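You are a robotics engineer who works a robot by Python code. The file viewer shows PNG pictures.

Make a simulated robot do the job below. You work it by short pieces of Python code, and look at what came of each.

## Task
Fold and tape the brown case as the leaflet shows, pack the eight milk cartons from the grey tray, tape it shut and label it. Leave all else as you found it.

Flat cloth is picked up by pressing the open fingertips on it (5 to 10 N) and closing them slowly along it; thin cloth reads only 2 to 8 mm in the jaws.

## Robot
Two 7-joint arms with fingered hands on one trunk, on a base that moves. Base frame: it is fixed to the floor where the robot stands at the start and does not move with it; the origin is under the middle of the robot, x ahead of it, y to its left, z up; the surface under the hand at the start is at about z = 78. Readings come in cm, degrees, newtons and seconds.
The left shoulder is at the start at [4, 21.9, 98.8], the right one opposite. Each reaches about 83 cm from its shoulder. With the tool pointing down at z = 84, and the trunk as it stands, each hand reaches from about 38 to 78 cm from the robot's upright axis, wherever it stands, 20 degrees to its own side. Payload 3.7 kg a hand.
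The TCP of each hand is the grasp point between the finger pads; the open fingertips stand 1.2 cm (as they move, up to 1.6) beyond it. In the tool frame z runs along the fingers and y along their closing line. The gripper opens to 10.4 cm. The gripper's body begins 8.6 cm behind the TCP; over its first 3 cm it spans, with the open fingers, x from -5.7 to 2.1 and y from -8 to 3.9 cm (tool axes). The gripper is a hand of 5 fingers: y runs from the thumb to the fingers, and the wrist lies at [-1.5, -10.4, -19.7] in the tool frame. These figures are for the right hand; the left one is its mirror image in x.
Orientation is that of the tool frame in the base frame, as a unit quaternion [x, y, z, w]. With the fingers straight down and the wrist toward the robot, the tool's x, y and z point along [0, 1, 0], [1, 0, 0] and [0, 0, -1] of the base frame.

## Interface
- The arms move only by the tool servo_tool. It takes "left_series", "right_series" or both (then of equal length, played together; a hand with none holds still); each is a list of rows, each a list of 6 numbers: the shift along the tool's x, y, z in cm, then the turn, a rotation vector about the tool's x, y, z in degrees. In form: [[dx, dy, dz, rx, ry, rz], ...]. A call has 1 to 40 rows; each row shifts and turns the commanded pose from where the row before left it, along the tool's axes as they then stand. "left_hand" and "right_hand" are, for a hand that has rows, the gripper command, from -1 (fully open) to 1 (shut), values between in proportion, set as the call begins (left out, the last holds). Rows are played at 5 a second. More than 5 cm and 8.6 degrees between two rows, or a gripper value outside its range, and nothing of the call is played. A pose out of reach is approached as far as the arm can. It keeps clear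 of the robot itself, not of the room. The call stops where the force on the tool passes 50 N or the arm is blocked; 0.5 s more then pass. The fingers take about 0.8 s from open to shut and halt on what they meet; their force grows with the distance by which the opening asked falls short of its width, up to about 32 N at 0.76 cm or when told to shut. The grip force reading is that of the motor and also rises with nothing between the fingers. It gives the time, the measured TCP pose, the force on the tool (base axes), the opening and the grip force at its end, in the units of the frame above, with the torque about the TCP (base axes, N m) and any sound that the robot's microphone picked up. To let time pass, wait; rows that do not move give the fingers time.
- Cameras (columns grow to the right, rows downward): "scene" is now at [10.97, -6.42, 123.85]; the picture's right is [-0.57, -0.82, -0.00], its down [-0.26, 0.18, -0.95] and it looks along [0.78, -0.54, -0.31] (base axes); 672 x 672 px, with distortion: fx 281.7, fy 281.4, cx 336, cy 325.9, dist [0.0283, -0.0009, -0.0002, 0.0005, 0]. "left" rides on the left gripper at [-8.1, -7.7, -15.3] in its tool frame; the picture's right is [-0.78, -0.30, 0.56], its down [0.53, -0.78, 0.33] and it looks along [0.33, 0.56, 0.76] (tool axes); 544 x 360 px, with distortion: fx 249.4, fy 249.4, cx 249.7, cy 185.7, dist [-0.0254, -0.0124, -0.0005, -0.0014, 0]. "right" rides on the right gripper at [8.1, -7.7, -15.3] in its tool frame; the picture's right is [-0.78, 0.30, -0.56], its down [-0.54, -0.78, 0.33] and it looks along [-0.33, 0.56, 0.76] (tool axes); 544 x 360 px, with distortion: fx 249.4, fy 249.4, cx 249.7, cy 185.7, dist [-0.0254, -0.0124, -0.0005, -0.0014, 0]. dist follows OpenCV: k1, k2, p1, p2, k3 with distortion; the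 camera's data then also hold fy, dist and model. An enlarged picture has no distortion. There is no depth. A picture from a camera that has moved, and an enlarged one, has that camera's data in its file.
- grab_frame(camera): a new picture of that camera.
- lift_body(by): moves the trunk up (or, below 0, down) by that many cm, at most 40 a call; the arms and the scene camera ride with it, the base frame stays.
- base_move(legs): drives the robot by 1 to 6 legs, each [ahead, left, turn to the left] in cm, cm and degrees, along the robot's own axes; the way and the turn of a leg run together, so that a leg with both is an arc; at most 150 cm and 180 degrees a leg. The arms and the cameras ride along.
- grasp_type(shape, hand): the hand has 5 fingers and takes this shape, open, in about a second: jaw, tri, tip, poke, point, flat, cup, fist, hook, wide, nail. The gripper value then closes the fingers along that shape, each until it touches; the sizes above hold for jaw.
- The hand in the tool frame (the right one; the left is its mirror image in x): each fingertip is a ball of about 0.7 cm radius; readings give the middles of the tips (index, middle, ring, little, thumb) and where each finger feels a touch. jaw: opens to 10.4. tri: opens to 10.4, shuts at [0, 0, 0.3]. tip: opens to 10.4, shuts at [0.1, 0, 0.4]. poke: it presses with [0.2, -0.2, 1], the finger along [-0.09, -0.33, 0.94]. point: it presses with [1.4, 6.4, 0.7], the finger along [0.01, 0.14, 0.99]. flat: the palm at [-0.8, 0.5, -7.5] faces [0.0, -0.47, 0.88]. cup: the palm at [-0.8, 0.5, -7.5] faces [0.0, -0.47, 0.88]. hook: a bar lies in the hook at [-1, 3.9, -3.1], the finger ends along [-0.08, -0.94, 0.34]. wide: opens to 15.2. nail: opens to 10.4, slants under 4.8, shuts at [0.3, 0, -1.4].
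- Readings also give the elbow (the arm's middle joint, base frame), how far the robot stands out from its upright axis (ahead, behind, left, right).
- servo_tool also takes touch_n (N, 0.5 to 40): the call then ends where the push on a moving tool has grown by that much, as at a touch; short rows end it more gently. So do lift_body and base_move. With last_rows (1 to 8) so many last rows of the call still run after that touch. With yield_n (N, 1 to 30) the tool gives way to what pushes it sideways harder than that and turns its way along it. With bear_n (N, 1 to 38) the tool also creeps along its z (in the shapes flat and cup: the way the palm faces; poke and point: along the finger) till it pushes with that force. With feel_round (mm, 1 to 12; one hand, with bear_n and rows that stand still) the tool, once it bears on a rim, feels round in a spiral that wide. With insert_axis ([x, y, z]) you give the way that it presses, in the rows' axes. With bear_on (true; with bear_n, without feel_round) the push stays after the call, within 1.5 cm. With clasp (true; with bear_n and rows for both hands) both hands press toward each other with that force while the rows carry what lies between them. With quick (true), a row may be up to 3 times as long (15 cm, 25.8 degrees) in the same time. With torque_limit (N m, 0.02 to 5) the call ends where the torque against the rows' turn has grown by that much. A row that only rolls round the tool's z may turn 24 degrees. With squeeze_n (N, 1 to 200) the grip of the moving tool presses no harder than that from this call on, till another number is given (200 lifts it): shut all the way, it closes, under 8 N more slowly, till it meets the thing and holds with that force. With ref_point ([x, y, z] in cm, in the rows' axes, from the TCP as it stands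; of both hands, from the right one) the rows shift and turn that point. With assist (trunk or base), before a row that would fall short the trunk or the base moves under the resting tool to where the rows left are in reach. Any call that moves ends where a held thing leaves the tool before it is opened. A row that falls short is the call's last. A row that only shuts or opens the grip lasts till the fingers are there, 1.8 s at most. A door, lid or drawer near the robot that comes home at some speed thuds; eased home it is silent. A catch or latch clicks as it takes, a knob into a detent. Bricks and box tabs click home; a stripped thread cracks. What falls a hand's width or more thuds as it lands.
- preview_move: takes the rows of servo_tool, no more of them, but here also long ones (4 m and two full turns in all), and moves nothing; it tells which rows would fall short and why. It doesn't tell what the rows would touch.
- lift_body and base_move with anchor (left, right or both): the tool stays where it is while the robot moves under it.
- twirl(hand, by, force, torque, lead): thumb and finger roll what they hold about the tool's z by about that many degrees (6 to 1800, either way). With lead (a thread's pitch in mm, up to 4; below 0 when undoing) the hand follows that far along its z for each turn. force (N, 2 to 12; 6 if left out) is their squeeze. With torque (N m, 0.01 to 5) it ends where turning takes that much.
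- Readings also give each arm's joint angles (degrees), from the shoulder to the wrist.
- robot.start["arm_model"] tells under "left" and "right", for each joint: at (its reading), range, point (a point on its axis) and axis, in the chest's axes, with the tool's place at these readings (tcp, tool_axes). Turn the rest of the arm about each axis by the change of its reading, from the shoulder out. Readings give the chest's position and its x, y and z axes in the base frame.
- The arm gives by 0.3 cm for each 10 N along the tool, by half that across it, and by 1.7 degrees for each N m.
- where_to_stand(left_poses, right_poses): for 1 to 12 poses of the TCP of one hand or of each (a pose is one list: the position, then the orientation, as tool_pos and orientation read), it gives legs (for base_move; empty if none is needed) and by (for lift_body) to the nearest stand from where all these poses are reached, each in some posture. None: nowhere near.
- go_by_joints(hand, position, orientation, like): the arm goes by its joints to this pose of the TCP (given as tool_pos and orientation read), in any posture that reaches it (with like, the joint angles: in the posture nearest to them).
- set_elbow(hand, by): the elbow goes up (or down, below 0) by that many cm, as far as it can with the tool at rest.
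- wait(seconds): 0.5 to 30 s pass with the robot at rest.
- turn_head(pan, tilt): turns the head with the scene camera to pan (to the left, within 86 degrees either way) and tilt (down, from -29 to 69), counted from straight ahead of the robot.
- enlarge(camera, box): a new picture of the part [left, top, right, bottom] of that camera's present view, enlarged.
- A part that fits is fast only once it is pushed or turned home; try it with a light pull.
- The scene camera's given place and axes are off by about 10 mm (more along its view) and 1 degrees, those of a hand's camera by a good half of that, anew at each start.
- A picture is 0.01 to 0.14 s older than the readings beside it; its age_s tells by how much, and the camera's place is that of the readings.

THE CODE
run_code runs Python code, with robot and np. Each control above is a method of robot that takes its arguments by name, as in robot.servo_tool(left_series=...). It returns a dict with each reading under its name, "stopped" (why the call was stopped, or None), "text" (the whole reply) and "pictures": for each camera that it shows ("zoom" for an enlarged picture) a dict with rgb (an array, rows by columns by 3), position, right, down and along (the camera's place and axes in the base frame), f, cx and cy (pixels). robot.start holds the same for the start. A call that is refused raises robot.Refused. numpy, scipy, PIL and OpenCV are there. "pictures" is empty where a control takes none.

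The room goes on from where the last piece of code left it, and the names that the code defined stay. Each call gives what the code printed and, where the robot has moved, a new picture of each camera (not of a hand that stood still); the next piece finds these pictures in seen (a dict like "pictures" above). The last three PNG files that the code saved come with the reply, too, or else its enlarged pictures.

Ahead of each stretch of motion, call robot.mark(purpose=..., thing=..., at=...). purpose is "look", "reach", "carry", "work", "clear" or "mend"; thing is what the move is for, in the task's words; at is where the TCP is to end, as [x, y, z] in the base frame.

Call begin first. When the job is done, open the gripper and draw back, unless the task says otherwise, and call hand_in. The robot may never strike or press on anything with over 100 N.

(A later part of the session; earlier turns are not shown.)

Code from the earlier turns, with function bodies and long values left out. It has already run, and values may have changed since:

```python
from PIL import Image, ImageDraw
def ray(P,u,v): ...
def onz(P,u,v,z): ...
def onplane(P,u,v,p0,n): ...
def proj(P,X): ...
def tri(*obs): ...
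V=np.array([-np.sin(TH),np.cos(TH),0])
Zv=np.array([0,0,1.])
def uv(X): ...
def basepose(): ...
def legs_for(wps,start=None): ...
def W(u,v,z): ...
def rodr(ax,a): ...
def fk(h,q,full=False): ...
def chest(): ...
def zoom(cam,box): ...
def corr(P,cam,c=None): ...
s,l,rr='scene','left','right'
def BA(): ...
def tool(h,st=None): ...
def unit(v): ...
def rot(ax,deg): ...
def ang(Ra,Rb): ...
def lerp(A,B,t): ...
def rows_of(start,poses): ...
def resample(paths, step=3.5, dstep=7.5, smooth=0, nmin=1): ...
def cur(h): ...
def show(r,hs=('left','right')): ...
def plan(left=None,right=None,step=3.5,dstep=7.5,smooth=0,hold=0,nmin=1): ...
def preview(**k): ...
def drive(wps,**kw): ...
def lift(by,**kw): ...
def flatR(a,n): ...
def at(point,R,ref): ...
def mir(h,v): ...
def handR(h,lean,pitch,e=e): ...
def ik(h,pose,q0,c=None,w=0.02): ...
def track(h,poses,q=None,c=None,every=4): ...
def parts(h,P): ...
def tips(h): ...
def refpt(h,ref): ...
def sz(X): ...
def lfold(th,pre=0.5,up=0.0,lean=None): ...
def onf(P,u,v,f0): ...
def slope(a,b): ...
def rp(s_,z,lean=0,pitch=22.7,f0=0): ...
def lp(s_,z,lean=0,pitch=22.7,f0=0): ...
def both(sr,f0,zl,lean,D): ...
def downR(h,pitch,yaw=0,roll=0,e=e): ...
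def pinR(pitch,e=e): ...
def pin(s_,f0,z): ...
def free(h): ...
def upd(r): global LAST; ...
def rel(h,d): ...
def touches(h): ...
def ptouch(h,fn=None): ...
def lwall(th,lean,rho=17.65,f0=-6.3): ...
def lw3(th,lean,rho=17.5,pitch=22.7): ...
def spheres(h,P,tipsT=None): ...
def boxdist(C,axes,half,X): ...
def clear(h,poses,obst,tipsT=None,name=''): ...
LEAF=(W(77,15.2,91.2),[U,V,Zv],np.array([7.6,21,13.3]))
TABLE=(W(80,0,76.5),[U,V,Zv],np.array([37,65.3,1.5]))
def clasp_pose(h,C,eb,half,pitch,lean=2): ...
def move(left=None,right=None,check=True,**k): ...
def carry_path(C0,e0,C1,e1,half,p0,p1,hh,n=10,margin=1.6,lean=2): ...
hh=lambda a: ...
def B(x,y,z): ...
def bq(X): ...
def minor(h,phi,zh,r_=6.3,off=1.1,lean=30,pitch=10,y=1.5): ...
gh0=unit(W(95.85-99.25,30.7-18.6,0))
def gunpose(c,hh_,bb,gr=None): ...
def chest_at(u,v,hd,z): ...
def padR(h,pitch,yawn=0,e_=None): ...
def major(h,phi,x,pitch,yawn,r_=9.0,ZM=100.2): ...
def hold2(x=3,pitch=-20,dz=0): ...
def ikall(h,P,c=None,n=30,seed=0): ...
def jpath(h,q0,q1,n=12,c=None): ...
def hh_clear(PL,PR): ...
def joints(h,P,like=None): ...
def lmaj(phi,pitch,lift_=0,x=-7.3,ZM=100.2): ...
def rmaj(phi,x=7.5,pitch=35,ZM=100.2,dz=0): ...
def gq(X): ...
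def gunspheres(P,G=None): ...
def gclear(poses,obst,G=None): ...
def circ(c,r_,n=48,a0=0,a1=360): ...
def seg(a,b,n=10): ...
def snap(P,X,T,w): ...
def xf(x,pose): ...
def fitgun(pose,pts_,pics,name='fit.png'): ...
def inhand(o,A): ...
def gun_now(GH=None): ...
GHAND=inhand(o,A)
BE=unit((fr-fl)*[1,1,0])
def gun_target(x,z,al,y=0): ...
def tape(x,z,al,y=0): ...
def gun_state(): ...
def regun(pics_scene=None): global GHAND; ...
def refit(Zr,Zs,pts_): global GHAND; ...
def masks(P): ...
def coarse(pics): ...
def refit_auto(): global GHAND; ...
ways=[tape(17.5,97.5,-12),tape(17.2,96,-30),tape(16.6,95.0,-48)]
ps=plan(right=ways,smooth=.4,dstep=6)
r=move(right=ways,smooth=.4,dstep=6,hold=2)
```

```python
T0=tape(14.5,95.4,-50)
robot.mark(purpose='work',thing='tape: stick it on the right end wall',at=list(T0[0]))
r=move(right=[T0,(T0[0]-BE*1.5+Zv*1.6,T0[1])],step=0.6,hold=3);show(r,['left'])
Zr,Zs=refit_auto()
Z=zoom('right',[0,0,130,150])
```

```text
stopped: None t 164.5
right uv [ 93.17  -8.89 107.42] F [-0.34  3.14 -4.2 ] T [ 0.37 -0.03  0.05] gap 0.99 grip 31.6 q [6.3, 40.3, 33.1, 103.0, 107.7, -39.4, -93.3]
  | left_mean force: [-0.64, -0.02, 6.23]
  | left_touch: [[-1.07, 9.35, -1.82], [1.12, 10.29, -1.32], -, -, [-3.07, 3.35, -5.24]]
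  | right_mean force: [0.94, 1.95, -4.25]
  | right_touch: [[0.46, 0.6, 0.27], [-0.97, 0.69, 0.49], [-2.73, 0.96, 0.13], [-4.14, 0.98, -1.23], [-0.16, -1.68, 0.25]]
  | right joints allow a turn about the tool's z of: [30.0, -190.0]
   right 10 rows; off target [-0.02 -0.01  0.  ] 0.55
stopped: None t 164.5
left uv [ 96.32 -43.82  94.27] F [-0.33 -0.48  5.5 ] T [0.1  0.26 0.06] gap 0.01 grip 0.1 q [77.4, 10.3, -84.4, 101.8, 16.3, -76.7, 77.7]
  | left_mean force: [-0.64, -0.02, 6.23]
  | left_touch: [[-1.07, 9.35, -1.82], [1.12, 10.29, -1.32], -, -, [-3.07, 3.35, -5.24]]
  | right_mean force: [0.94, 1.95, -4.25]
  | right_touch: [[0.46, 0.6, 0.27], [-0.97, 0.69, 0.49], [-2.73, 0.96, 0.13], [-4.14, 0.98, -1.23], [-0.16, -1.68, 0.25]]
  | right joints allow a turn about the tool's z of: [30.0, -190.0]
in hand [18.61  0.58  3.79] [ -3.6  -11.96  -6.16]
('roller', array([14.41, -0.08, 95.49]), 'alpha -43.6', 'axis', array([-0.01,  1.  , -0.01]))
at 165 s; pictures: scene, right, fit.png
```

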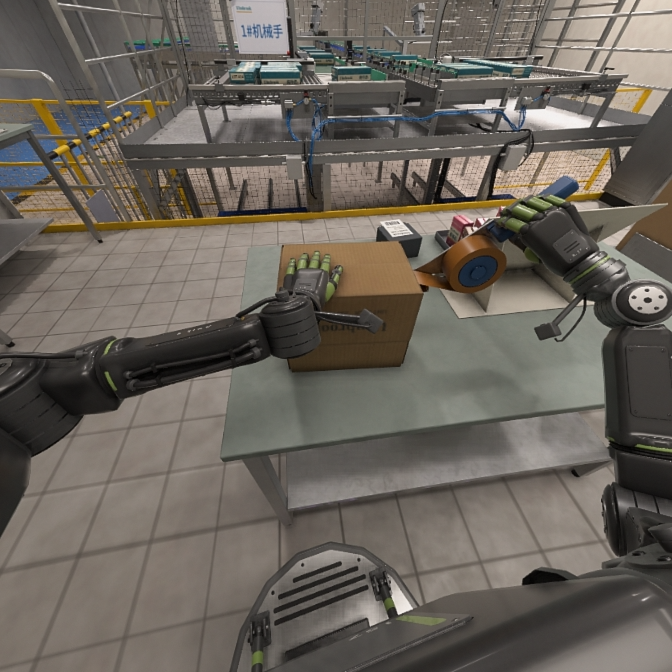

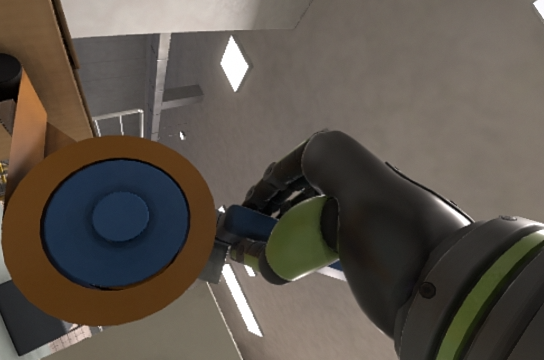

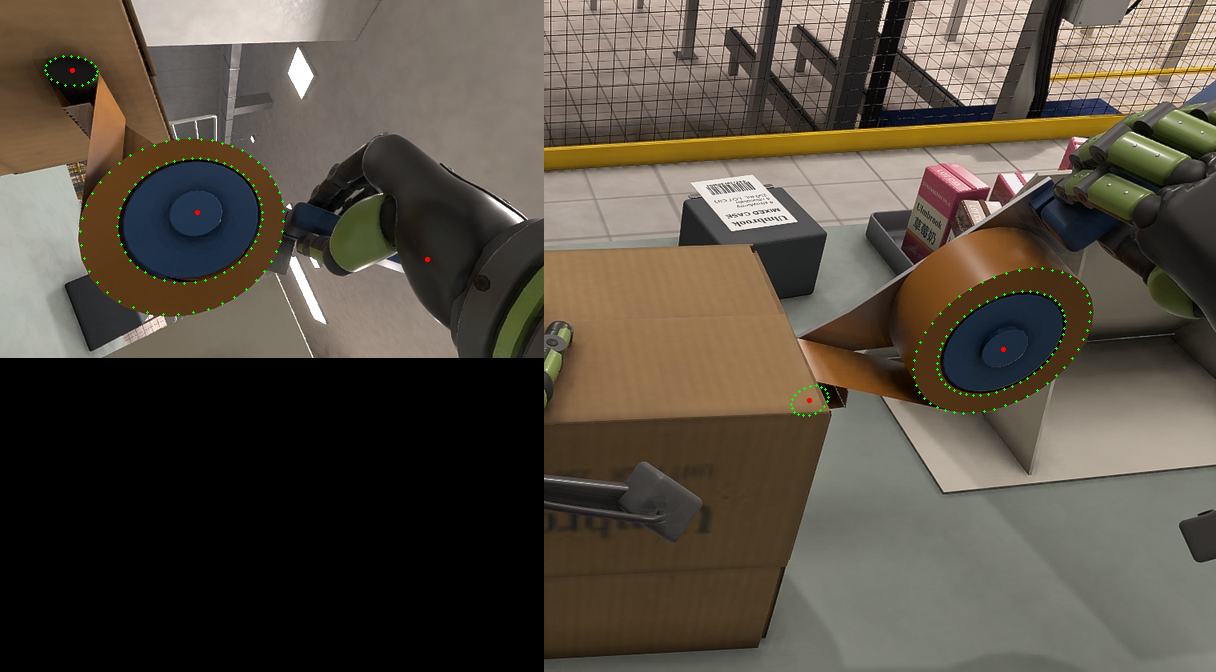

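```python
GZ=lambda dz:(rot([0,0,1],dz)@GHAND[0],rot([0,0,1],dz)@GHAND[1])
def tapeG(x,z,al,G,y=0):
    o,A=gun_target(x,z,al,y);R=A@G[1].T;return (o-R@G[0],R)
ways=[tapeG(14.3,95.4,-54,GZ(-1)),tapeG(14.1,95.3,-66,GZ(-4))]
ps=plan(right=ways,dstep=4);gclear(ps['right'],[LEAF,TABLE]);clear('right',ps['right'],[LEAF,TABLE])
r=move(right=ways,dstep=4,step=1.5,hold=3);show(r,['left'])
Zr,Zs=refit_auto()
```

```text
gun [[ 6.4  6.4  6.4  6.4  6.4  6.4  6.3]
 [15.9 15.2 14.7 14.2 13.7 13.1 12.5]]
 right [[ 7.9  7.9  7.6  7.5  7.5  7.5  7.5]
 [17.7 16.8 15.8 14.7 13.2 11.8 10.4]]
stopped: None t 167.1
right uv [ 93.42  -5.73 100.61] F [ 0.85  3.91 -5.1 ] T [ 0.46 -0.03  0.11] gap 1.02 grip 31.8 q [7.0, 23.2, 39.9, 95.6, 118.7, -40.6, -98.5]
  | left_mean force: [-1.02, -1.81, 5.72]
  | left_touch: [[-1.08, 9.27, -1.83], -, -, -, [-2.41, 0.4, -6.5]]
  | right_mean force: [2.09, 3.96, -4.64]
  | right_touch: [[0.44, 0.49, 0.23], [-1.08, 0.74, 0.39], [-2.82, 0.9, 0.09], [-4.38, 0.92, -1.26], [0.0, -1.59, 0.36]]
  | right joints allow a turn about the tool's z of: [100.0, -250.0]
  | heard: rip
   right 10 rows; off target [-0.12  0.05 -0.09] 0.52
stopped: None t 167.1
left uv [ 96.18 -43.98  94.31] F [-0.17 -1.07  6.3 ] T [0.24 0.24 0.08] gap 0.01 grip 0.1 q [77.3, 10.3, -84.3, 101.8, 16.3, -76.7, 77.8]
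  | left_mean force: [-1.02, -1.81, 5.72]
  | left_touch: [[-1.08, 9.27, -1.83], -, -, -, [-2.41, 0.4, -6.5]]
  | right_mean force: [2.09, 3.96, -4.64]
  | right_touch: [[0.44, 0.49, 0.23], [-1.08, 0.74, 0.39], [-2.82, 0.9, 0.09], [-4.38, 0.92, -1.26], [0.0, -1.59, 0.36]]
  | right joints allow a turn about the tool's z of: [100.0, -250.0]
  | heard: rip
in hand [18.5   0.92  3.47] [ -3.85 -11.89  -5.5 ]
('roller', array([13.93, -0.03, 96.7 ]), 'alpha -70.1', 'axis', array([ 0.01,  1.  , -0.01]))
at 167 s; pictures: scene, right, left, fit.png
```

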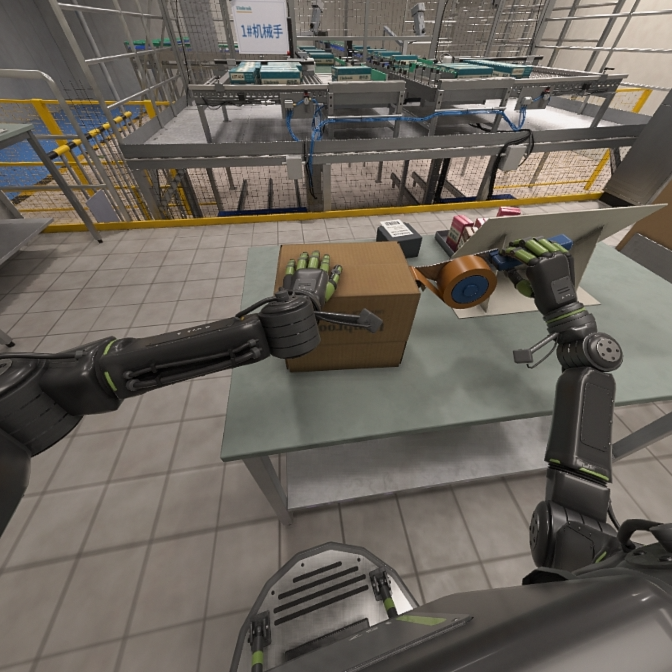

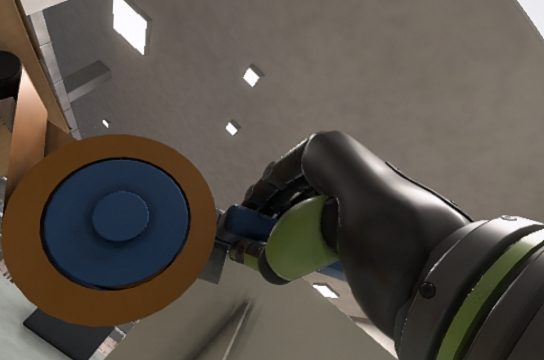

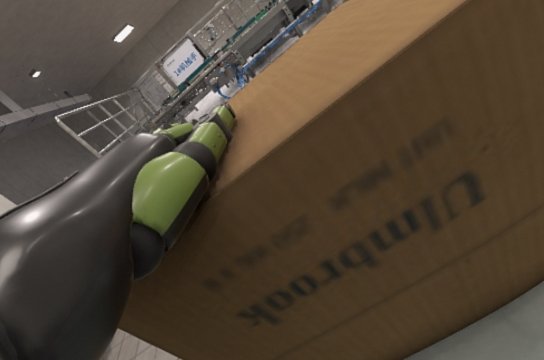

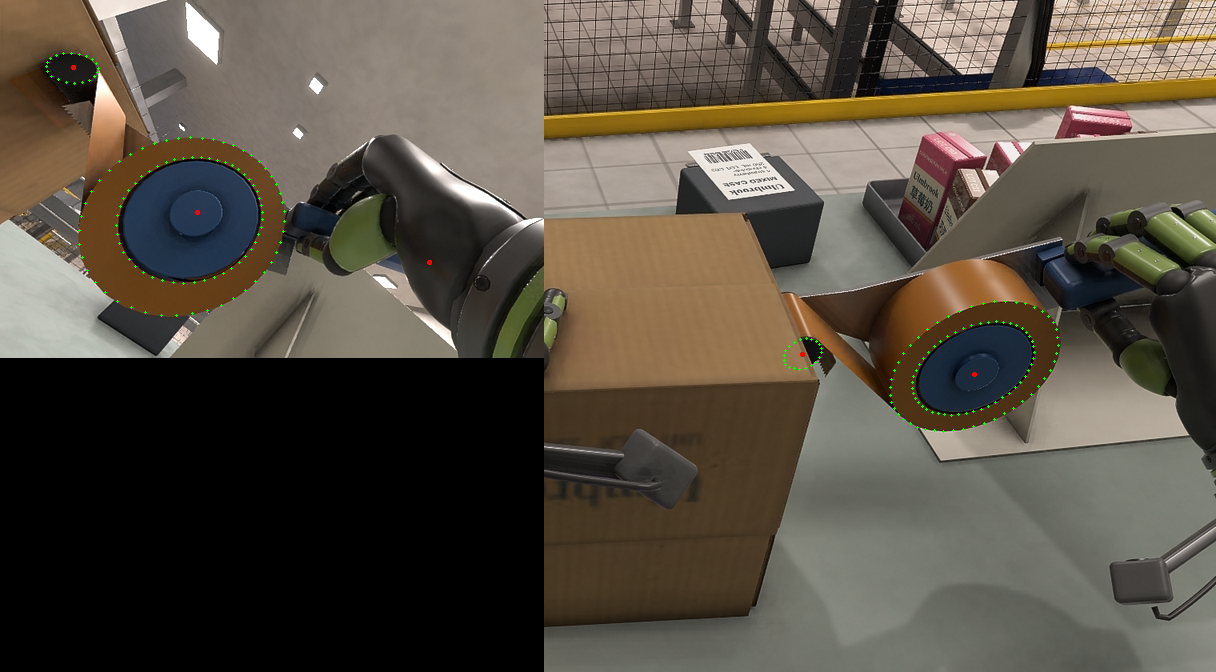

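```python
Z=zoom('right',[0,0,130,220]);Zb=corr(zoom('scene',[260,220,440,400]),s)
```

```text
at 167 s; pictures: 252_zoom.png, 253_zoom.png
```

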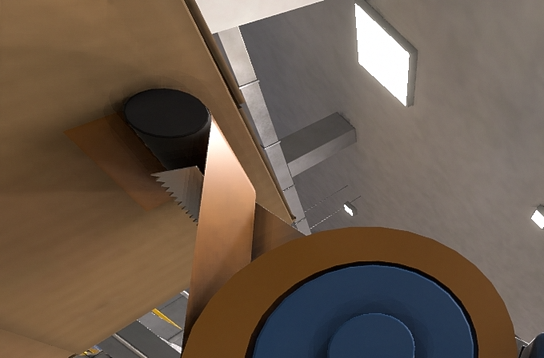

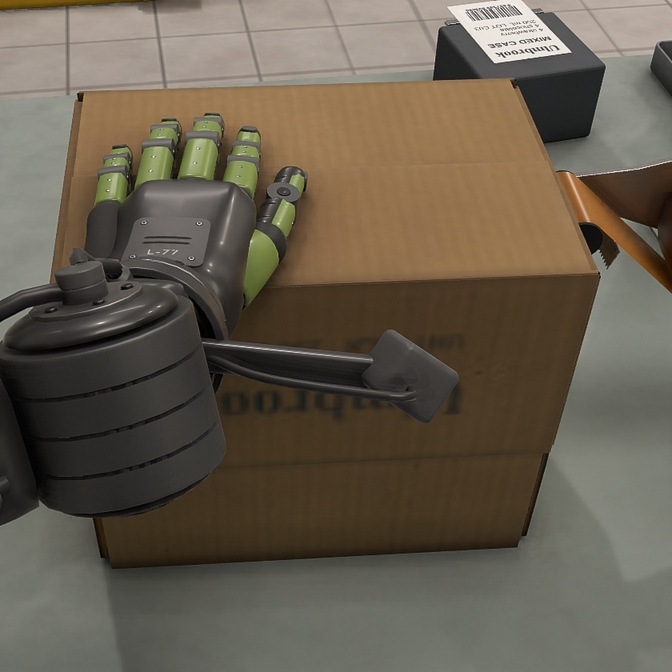

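```python
nr,fr,fl=[onz(Zb,*p,100.1) for p in[(594,272),(511,79),(84,92)]];print(bq(nr),bq(fr),bq(fl))
BC=(nr+fl)/2;BC[2]=0;BE=unit((fr-fl)*[1,1,0]);BF=np.cross(Zv,BE);print(uv(BC),uv(BE),gun_state())
Zc=corr(Z,rr);print('tape end',bq(onplane(Zc,66,131,B(13.3,0,0),BE)),bq(onplane(Zc,147,210,B(13.3,0,0),BE)))
robot.mark(purpose='work',thing='tape: roll it up the end wall and over the edge',at=list(tape(12,101.3,15)[0]))
r=move(right=[rel('right',Zv*2.8)],step=0.7,hold=2);show(r,['left'])
Zr,Zs=refit_auto()
```

```text
[ 12.05  -9.24 100.1 ] [ 12.15   9.05 100.1 ] [-13.32   9.23 100.1 ]
[ 91.72 -38.68   0.  ] [0.06 1.   0.  ] ('roller', array([14.57,  0.08, 96.7 ]), 'alpha -70.1', 'axis', array([ 0.  ,  1.  , -0.01]))
tape end [13.3  -2.06 94.02] [13.3   2.69 94.01]
stopped: None t 168.9
right uv [ 93.58  -5.9  103.57] F [-0.42 -0.52 -3.6 ] T [ 0.25  0.   -0.01] gap 1.04 grip 32.0 q [6.4, 26.8, 38.2, 98.5, 117.7, -36.2, -93.1]
  | left_mean force: [-0.99, -0.47, 6.14]
  | left_touch: [-, [1.18, 10.36, -1.4], [3.27, 9.48, -1.92], [5.58, 7.04, -3.38], [-3.14, 3.52, -5.01]]
  | right_mean force: [0.12, 0.24, -4.18]
  | right_touch: [[0.25, 1.0, 0.4], [-0.93, 0.74, 0.39], [-2.61, 0.65, -0.11], [-3.99, 0.41, -1.39], [0.39, -1.25, 0.28]]
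  | right joints allow a turn about the tool's z of: [90.0, -230.0]
  | heard: rip
   right 6 rows; off target [ 0.03 -0.12  0.07] 0.26
stopped: None t 168.9
left uv [ 96.18 -44.02  94.31] F [-0.56 -0.7   6.3 ] T [ 0.11  0.17 -0.04] gap 9.63 grip 0.0 q [77.4, 10.2, -84.3, 101.7, 16.5, -76.7, 77.6]
  | left_mean force: [-0.99, -0.47, 6.14]
  | left_touch: [-, [1.18, 10.36, -1.4], [3.27, 9.48, -1.92], [5.58, 7.04, -3.38], [-3.14, 3.52, -5.01]]
  | right_mean force: [0.12, 0.24, -4.18]
  | right_touch: [[0.25, 1.0, 0.4], [-0.93, 0.74, 0.39], [-2.61, 0.65, -0.11], [-3.99, 0.41, -1.39], [0.39, -1.25, 0.28]]
  | right joints allow a turn about the tool's z of: [90.0, -230.0]
  | heard: rip
in hand [17.57  5.29  5.53] [  2.94 -17.17   7.84]
('roller', array([ 13.8 ,   2.41, 103.93]), 'alpha -82.3', 'axis', array([ 0.12,  0.98, -0.13]))
at 169 s; pictures: scene, right, left, fit.png
```

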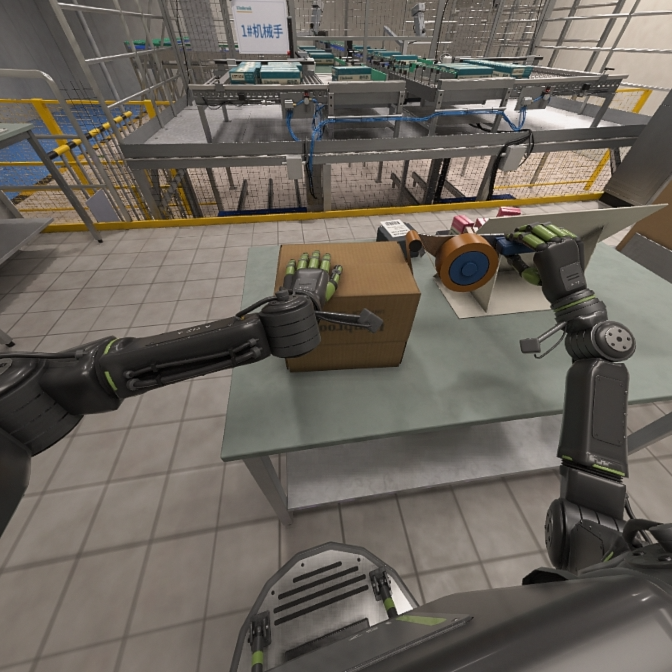

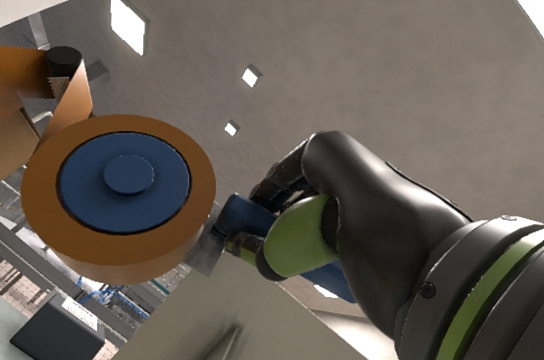

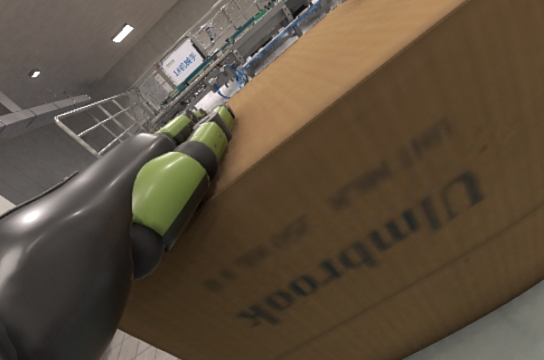

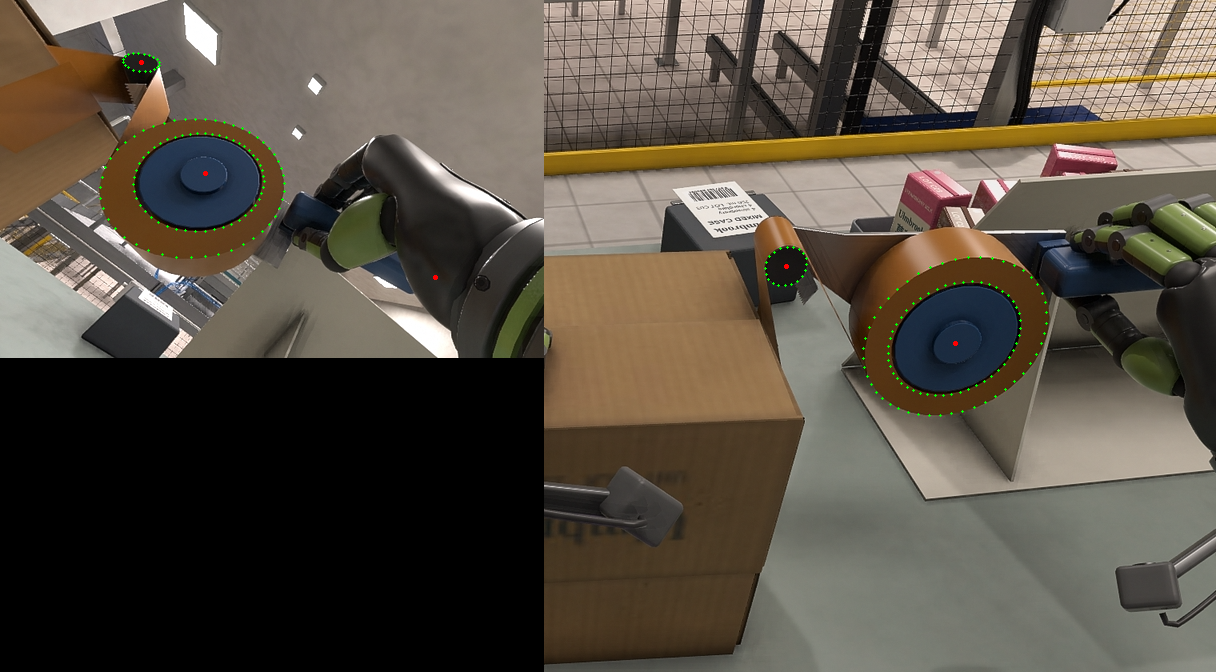

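```python
Z=zoom('right',[0,0,130,220])
ways=[tape(13.2,104.0,-55,y=1.2),tape(12.0,104.0,-20,y=0.3),tape(10.8,103.5,10,y=0),tape(9.9,102.7,30,y=0)]
ps=plan(right=ways,dstep=7,smooth=.4);print([hh_clear(cur('left'),P) for P in ps['right']][-3:])
robot.mark(purpose='work',thing='tape: draw it over the edge onto the seam',at=list(ways[-1][0]))
r=move(right=ways,dstep=7,smooth=.4,hold=2);show(r,['left'])
Zr,Zs=refit_auto()
```

```text
[18.7, 17.0, 15.1]
stopped: None t 173.4
right uv [ 91.6  -35.43 120.56] F [ 0.85  1.27 -4.1 ] T [-0.19 -0.01 -0.02] gap 1.15 grip 32.2 q [92.3, 38.6, -47.5, 102.5, 63.1, -91.9, -76.4]
  | left_mean force: [-0.49, -0.52, 6.2]
  | left_touch: [[-1.08, 9.32, -1.84], [1.14, 10.34, -1.38], [3.37, 9.48, -1.8], -, [-3.2, 3.42, -4.97]]
  | right_mean force: [-0.19, 0.04, -4.0]
  | right_touch: [[0.93, 0.98, 0.38], [-0.99, 0.83, 0.44], [-2.64, 0.65, 0.09], -, [0.03, -1.46, 0.31]]
  | right joints allow a turn about the tool's z of: [150.0, -160.0]
   right 19 rows; off target [-0.09  0.3   0.  ] 0.25
stopped: None t 173.4
left uv [ 96.19 -43.96  94.33] F [-1.06 -0.81  5.3 ] T [0.17 0.24 0.01] gap 9.63 grip 0.1 q [77.4, 10.0, -84.4, 101.8, 16.4, -76.9, 77.7]
  | left_mean force: [-0.49, -0.52, 6.2]
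  | left_touch: [[-1.08, 9.32, -1.84], [1.14, 10.34, -1.38], [3.37, 9.48, -1.8], -, [-3.2, 3.42, -4.97]]
  | right_mean force: [-0.19, 0.04, -4.0]
  | right_touch: [[0.93, 0.98, 0.38], [-0.99, 0.83, 0.44], [-2.64, 0.65, 0.09], -, [0.03, -1.46, 0.31]]
  | right joints allow a turn about the tool's z of: [150.0, -160.0]
in hand [18.22  3.66  4.52] [ -4.02 -13.26   1.98]
('roller', array([ 11.8 ,  -0.94, 103.5 ]), 'alpha 35.3', 'axis', array([-0.07,  0.99, -0.13]))
at 173 s; pictures: scene, right, fit.png
```

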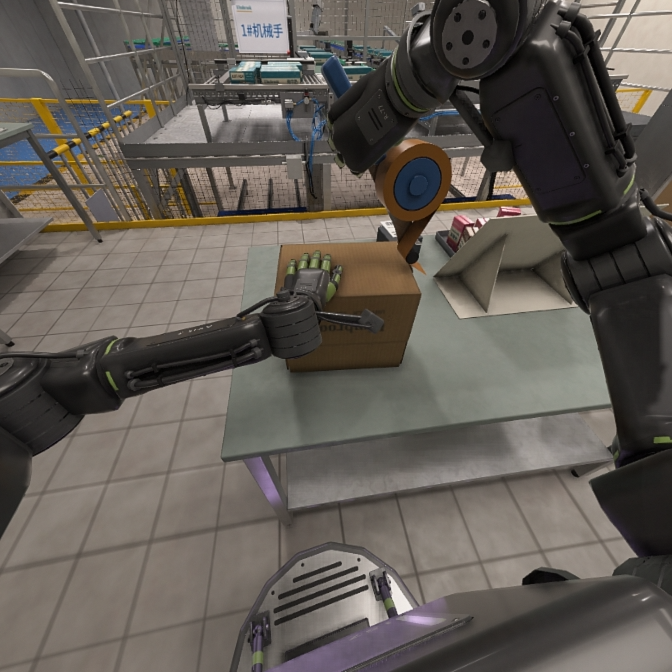

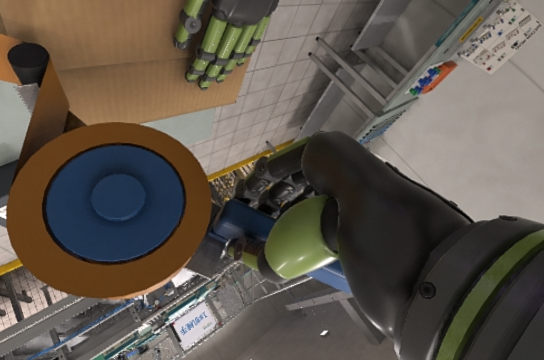

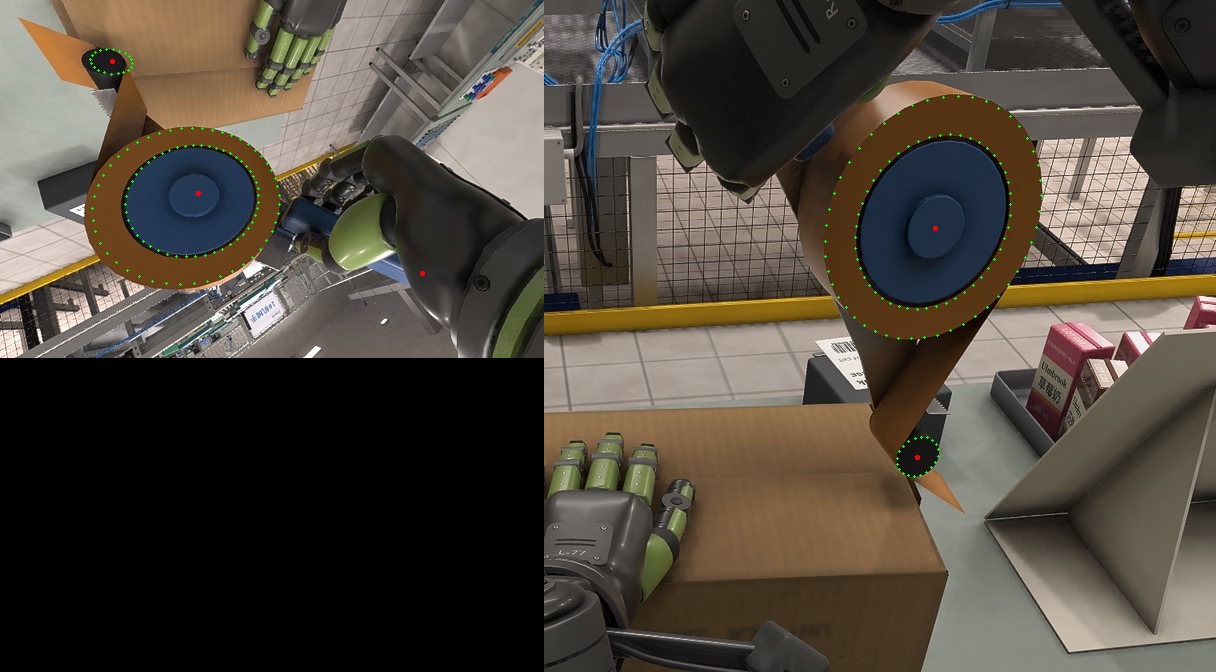

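```python
Za=corr(zoom('right',[0,0,130,150]),rr);Zb=corr(zoom('scene',[380,225,450,295]),s)
```

```text
at 173 s; pictures: 267_zoom.png, 268_zoom.png
```

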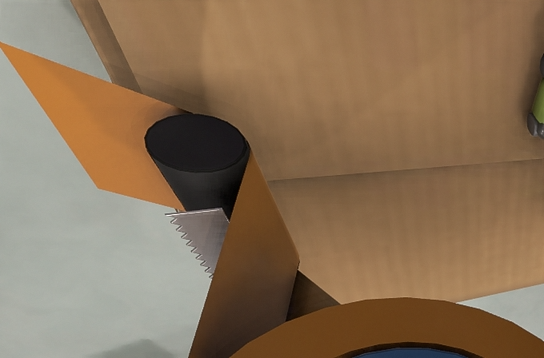

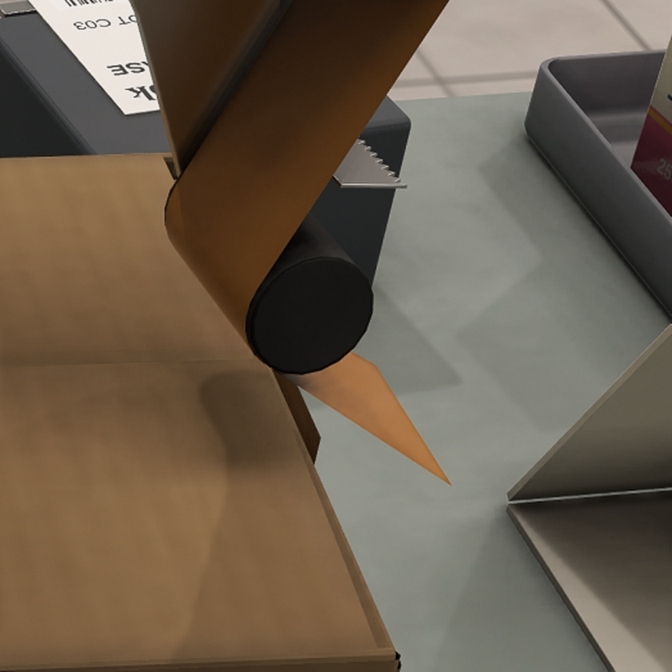

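```python
import os,glob
print(sorted(os.listdir('.'))[-25:])
print('tail end',bq(tri((Za,0,42),(Zb,451,486))[0]),bq(tri((Za,98,188),(Zb,375,363))[0]))
print('piece',bq(onplane(Zb,320,437,B(0,-2.1,0),BF)),bq(onplane(Zb,315,463,B(0,-2.1,0),BF)))
Image.fromarray(Z['rgb']).save('before.png')
```

```text
['.link', '.mark', '.new', '.shown', 'fit.png', 'gun.png', 'now.json', 'pics', 'printed.txt']
tail end [ 15.57  -4.29 100.2 ] [15.44  0.55 99.86]
piece [ 13.35  -2.1  100.02] [13.38 -2.1  99.38]
at 173 s; pictures: before.png
```

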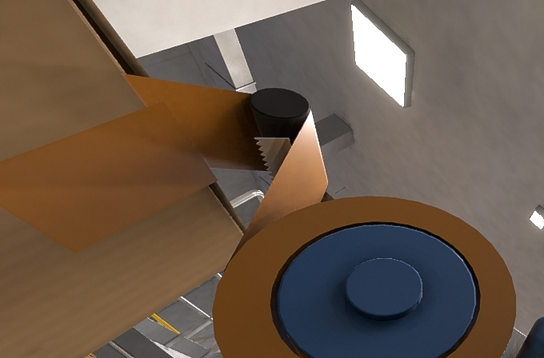

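```python
r=move(right=[tape(9.5,103.0,35,y=-0.3),tape(7.3,102.4,35,y=0)],step=1.0,dstep=3,smooth=.4,hold=2);show(r,['left'])
Za=corr(zoom('right',[0,0,160,150]),rr);Zb=corr(zoom('scene',[365,220,450,305]),s)
```

```text
stopped: None t 175.3
right uv [ 92.07 -40.1  119.62] F [ 0.21 -0.45  1.9 ] T [-0.06  0.02  0.04] gap 1.23 grip 31.9 q [91.1, 33.5, -53.3, 108.4, 49.4, -91.2, -66.9]
  | left_mean force: [-0.4, 0.43, 5.49]
  | left_touch: [-, [1.01, 10.31, -1.43], [3.2, 9.41, -1.8], -, [-3.11, 3.53, -5.05]]
  | right_mean force: [-0.08, -0.43, 2.08]
  | right_touch: [[0.15, 1.37, 0.45], [-1.0, 0.85, 0.42], [-2.63, 0.39, -0.1], -, [-0.11, -1.09, 0.23]]
  | right joints allow a turn about the tool's z of: [120.0, -170.0]
  | heard: snap
   right 7 rows; off target [ 0.   -0.17  0.1 ] 0.17
stopped: None t 175.3
left uv [ 96.24 -44.    94.28] F [-0.67  0.02  6.5 ] T [0.09 0.15 0.06] gap 9.63 grip 0.0 q [77.5, 9.9, -84.4, 101.6, 16.6, -76.9, 77.5]
  | left_mean force: [-0.4, 0.43, 5.49]
  | left_touch: [-, [1.01, 10.31, -1.43], [3.2, 9.41, -1.8], -, [-3.11, 3.53, -5.05]]
  | right_mean force: [-0.08, -0.43, 2.08]
  | right_touch: [[0.15, 1.37, 0.45], [-1.0, 0.85, 0.42], [-2.63, 0.39, -0.1], -, [-0.11, -1.09, 0.23]]
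  | right joints allow a turn about the tool's z of: [120.0, -170.0]
  | heard: snap
at 175 s; pictures: scene, right, 271_zoom.png, 272_zoom.png
```

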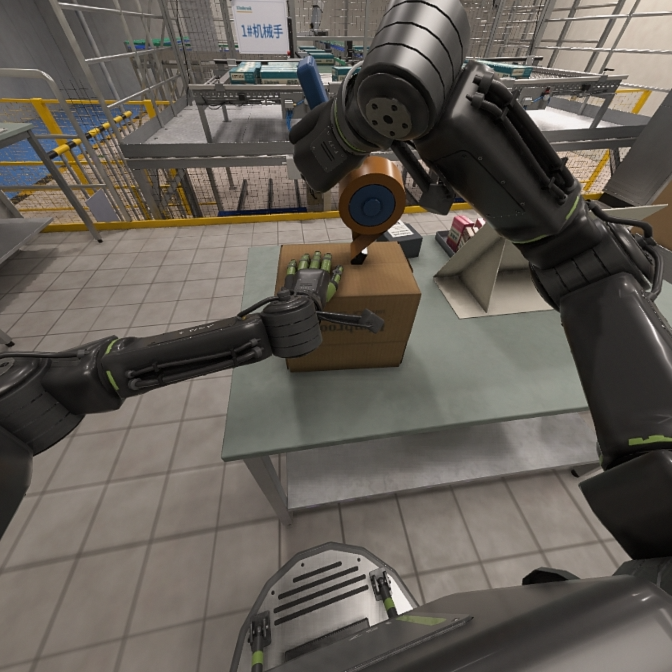

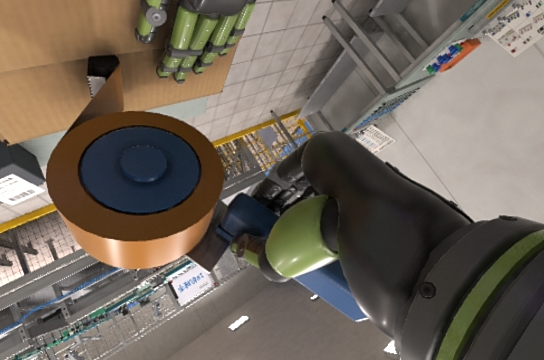

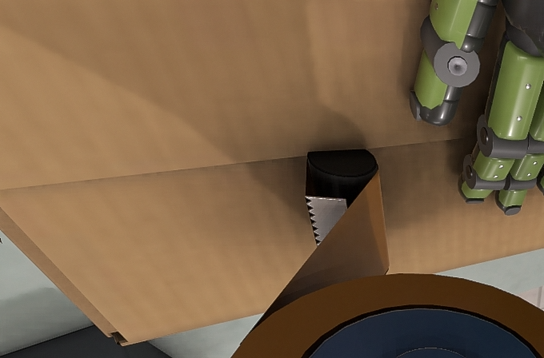

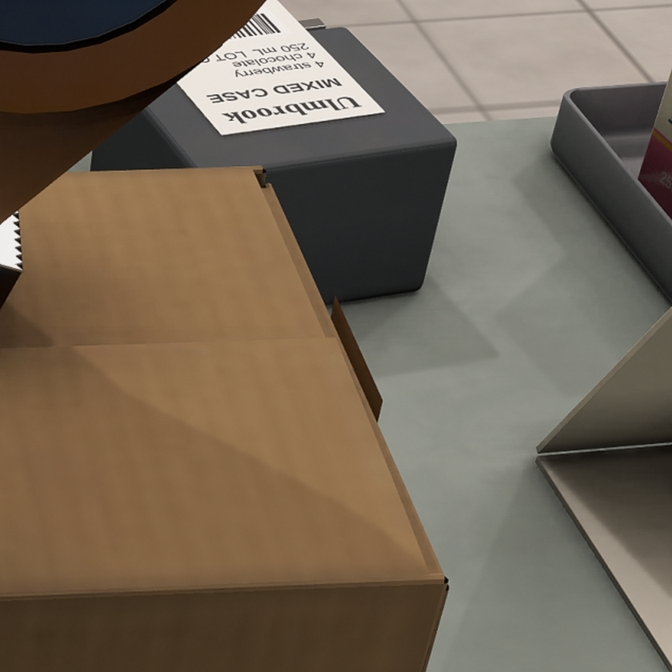

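```python
Zc=corr(Z,rr);print(proj(Zc,[B(15.57,-4.29,100.2),B(15.44,0.55,99.86),B(13.35,-2.1,100.02),B(13.35,2.7,100.02)]))
Zr,Zs=refit_auto()
robot.mark(purpose='mend',thing='tape gun: lay it down for a firmer grip',at=list(W(101,6,82)))
r=move(right=[rel('right',Zv*3+BE*1)],step=1.5,hold=1);show(r,['left'])
Zr,Zs=refit_auto()
```

```text
[[189.63  91.83]
 [233.67 184.08]
 [167.19 104.04]
 [220.59 183.08]]
in hand [15.88  8.16  6.94] [  3.83 -19.38  16.16]
('roller', array([  2.69,   3.16, 101.26]), 'alpha 22.7', 'axis', array([0.08, 0.98, 0.18]))
stopped: None t 176.6
right uv [ 92.04 -38.92 122.65] F [ 0.34 -0.5  -3.5 ] T [-0.2  -0.    0.01] gap 1.19 grip 32.0 q [94.6, 33.4, -51.3, 105.3, 52.7, -92.8, -69.6]
  | left_touch: [-, [1.03, 10.3, -1.44], [3.34, 9.5, -1.7], -, [-3.21, 3.54, -5.02]]
  | right_touch: [[0.64, 1.25, 0.49], [-0.88, 0.92, 0.39], [-2.62, 0.47, 0.01], -, [-0.17, -1.13, 0.18]]
  | right joints allow a turn about the tool's z of: [130.0, -170.0]
   right 4 rows; off target [-0.09  0.02  0.13] 0.3
stopped: None t 176.6
left uv [ 96.18 -43.97  94.33] F [ 1.01 -0.53  5.4 ] T [ 0.1   0.24 -0.01] gap 0.01 grip 0.1 q [77.5, 10.0, -84.4, 101.8, 16.3, -77.0, 77.6]
  | left_touch: [-, [1.03, 10.3, -1.44], [3.34, 9.5, -1.7], -, [-3.21, 3.54, -5.02]]
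  | right_touch: [[0.64, 1.25, 0.49], [-0.88, 0.92, 0.39], [-2.62, 0.47, 0.01], -, [-0.17, -1.13, 0.18]]
  | right joints allow a turn about the tool's z of: [130.0, -170.0]
in hand [16.25  8.08  6.23] [  3.04 -17.7   14.92]
('roller', array([  4.  ,   2.41, 104.14]), 'alpha 23.6', 'axis', array([0.08, 0.99, 0.14]))
at 177 s; pictures: scene, right, left, fit.png
```

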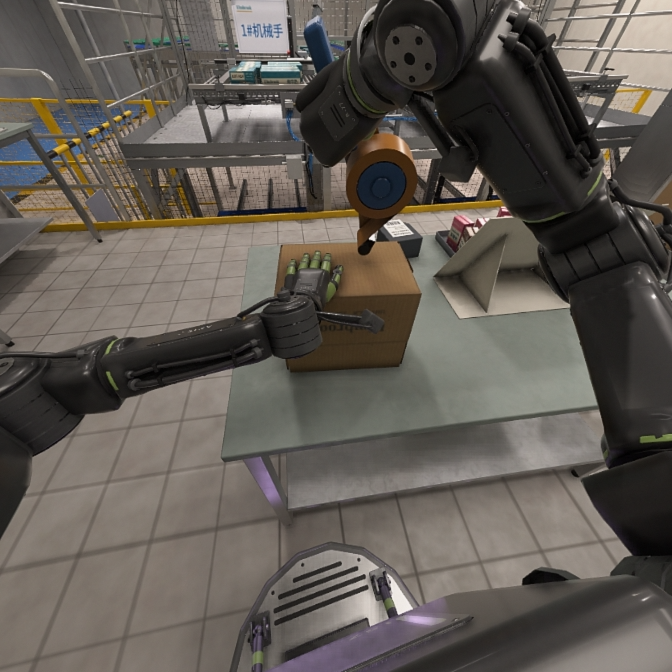

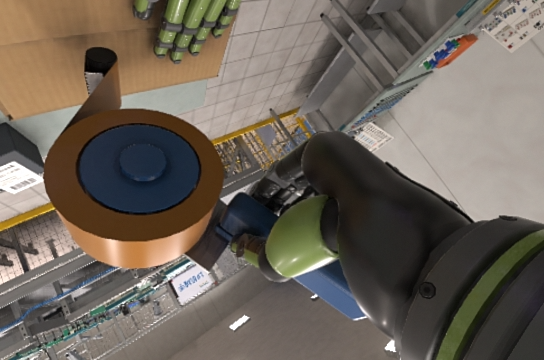

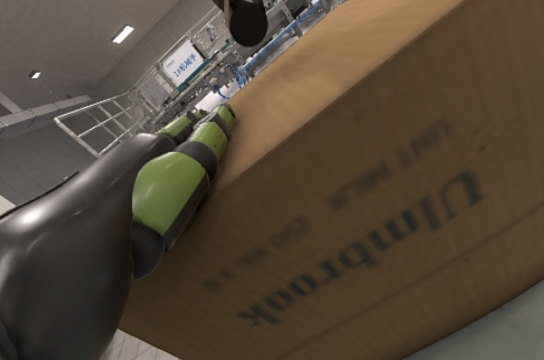

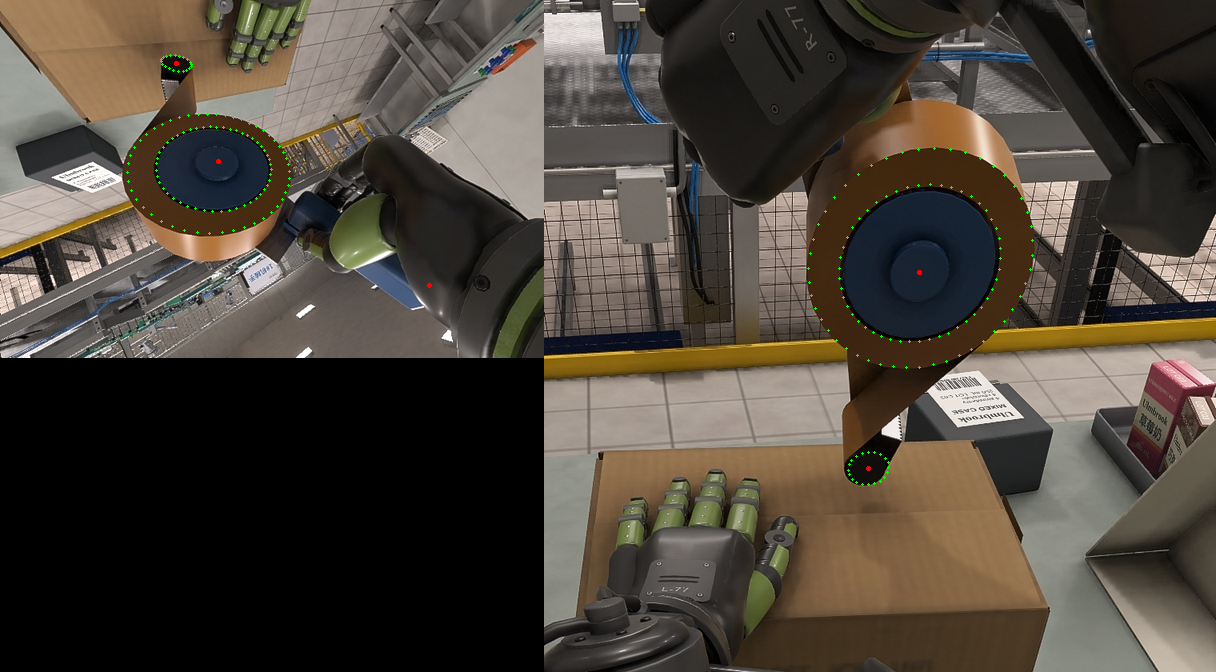

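```python
def gun_flat(c,hdir,gam=0,dz=0):
    hh_=unit(hdir);bb=np.cross(-Zv,hh_);A=np.array([hh_,bb,-Zv]).T;piv=np.array(c,float);piv[2]=78;piv=piv-hh_*1.2
    Q=rot(np.cross(hh_,Zv),gam);o=np.array(c,float);o[2]=80.9
    return piv+Q@(o-piv)+Zv*dz,Q@A
def from_gun(G): R=G[1]@GHAND[1].T;return (G[0]-R@GHAND[0],R)
TMP=W(100.5,-13,0)
fin=[from_gun(gun_flat(TMP,gh0,g,dz)) for g,dz in((30,5),(22,1.2),(10,0.3),(0,0.15))]
P0=cur('right');mid1=tape(20,106,5,y=-5);mid2=lerp(mid1,fin[0],.6);mid2=(mid2[0]+Zv*3+V*2,mid2[1])
ways=[mid1,mid2]+fin
def gunspheres(P,G=None):
    p,R=P;G=GHAND if G is None else G;o=p+R@G[0];A=R@G[1]
    pts_=[([0,0,k],1.25) for k in(-1.6,0,1.6)]+[([10.47+4*np.cos(a),5.97+4*np.sin(a),k],1.5) for a in np.arange(0,6.28,.785) for k in(-1.3,1.3)]+[([28,3.26,0],1.8),([23,3.26,0],1.8)]
    return np.array([o+A@np.array(c) for c,_ in pts_]),np.array([x for _,x in pts_])
BOX=(B(0,0,89.1),[BE,BF,Zv],np.array([13.35,9.25,11.1]))
ps=plan(right=ways,smooth=.4,step=3,dstep=6);gclear(ps['right'],[TABLE,LEAF,BOX]);clear('right',ps['right'],[LEAF,TABLE])
r=preview(right=ways,smooth=.4,step=3,dstep=6)
```

```text
gun [[24.7 24.9 25.1 25.4 25.7 25.7 25.4 24.5 23.3 22.1 20.8 19.6 18.5 17.4 16.2 15.  13.7 12.3 10.8  9.2  7.6  5.8  4.   2.3  1.2  0.7  0.4  0.2]
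 [22.9 21.1 19.4 18.  16.8 15.8 15.1 14.8 14.9 15.1 15.2 14.8 14.3 13.9 13.7 13.8 12.9 12.1 11.1 10.5 10.5 10.8 10.9 10.6 10.3 10.   9.8  9.7]
 [ 2.5  2.7  2.9  3.2  3.6  4.3  5.2  6.   6.6  6.9  7.1  7.4  7.7  8.   8.3  8.4  8.6  8.7  8.7  8.7  8.9  9.2  9.5  9.8 10.2 10.6 11.1 11.6]]
 right [[35.1 33.2 31.4 29.9 28.5 27.2 25.7 24.1 22.4 20.9 19.4 18.1 16.8 15.7 14.6 13.7 12.8 12.2 11.6 11.5 11.1 10.4 10.   9.7  9.2  8.8  8.4  8.1]
 [42.5 43.1 43.4 43.8 44.1 44.2 43.9 43.  41.7 40.3 38.8 37.3 35.8 34.2 32.5 30.8 28.8 26.7 24.4 22.1 19.7 17.  14.2 11.4  8.8  6.5  4.3  2. ]]
28 rows; every row is in reach
right fingertips at the last pose, as now bent (base frame): [[90.9, -36.4, 81.3], [91.0, -34.9, 81.0], [91.1, -33.1, 80.8], [91.0, -31.3, 81.6], [94.0, -35.5, 81.2]]
at 177 s; pictures: scene
```

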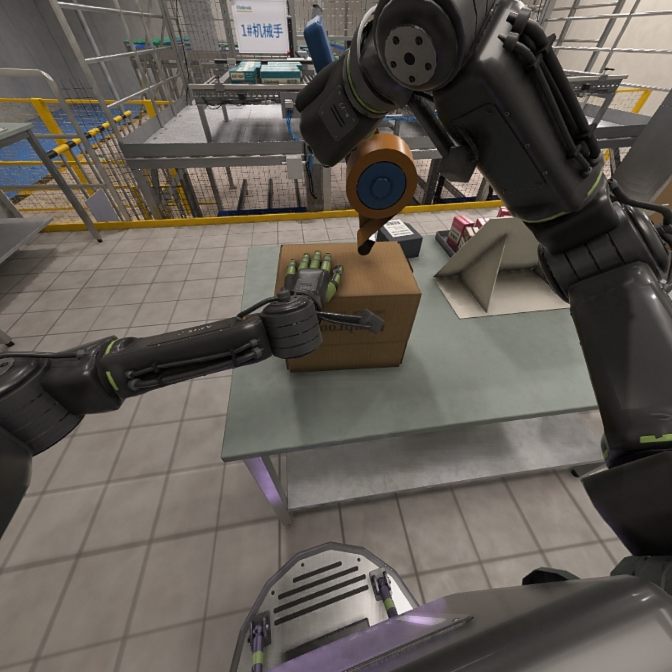

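```python
r=move(right=ways[:3],smooth=.4,step=3,dstep=6)
Zr,Zs=refit_auto();o,A=gun_now();print(uv(o),uv(A[:,0]),uv(A[:,2]))
```

```text
stopped: None t 181.7
right uv [100.13   1.74  96.1 ] F [-0.15 -0.4  -3.9 ] T [0.17 0.16 0.02] gap 1.13 grip 32.2 q [46.7, 92.4, -39.1, 89.5, 96.9, -62.0, -30.1]
  | left_touch: [[-1.26, 9.3, -1.83], [1.02, 10.29, -1.36], [3.33, 9.55, -1.92], -, [-3.15, 3.51, -4.98]]
  | right_touch: [[0.72, 1.07, 0.54], [-1.01, 0.85, 0.38], [-2.59, 0.53, -0.01], -, [0.02, -1.27, 0.28]]
  | right joints allow a turn about the tool's z of: [110.0, -130.0]
   right 22 rows; off target [ 0.06 -0.19  0.21] 0.44
in hand [15.98  6.13  8.18] [  2.4  -25.79  10.26]
('roller', array([26.26, -9.07, 84.45]), 'alpha -49.0', 'axis', array([ 0.57,  0.24, -0.78]))
[102.44 -13.05  84.45] [-0.28  0.73  0.62] [-0.21  0.58 -0.78]
at 182 s; pictures: scene, right, left, fit.png
```

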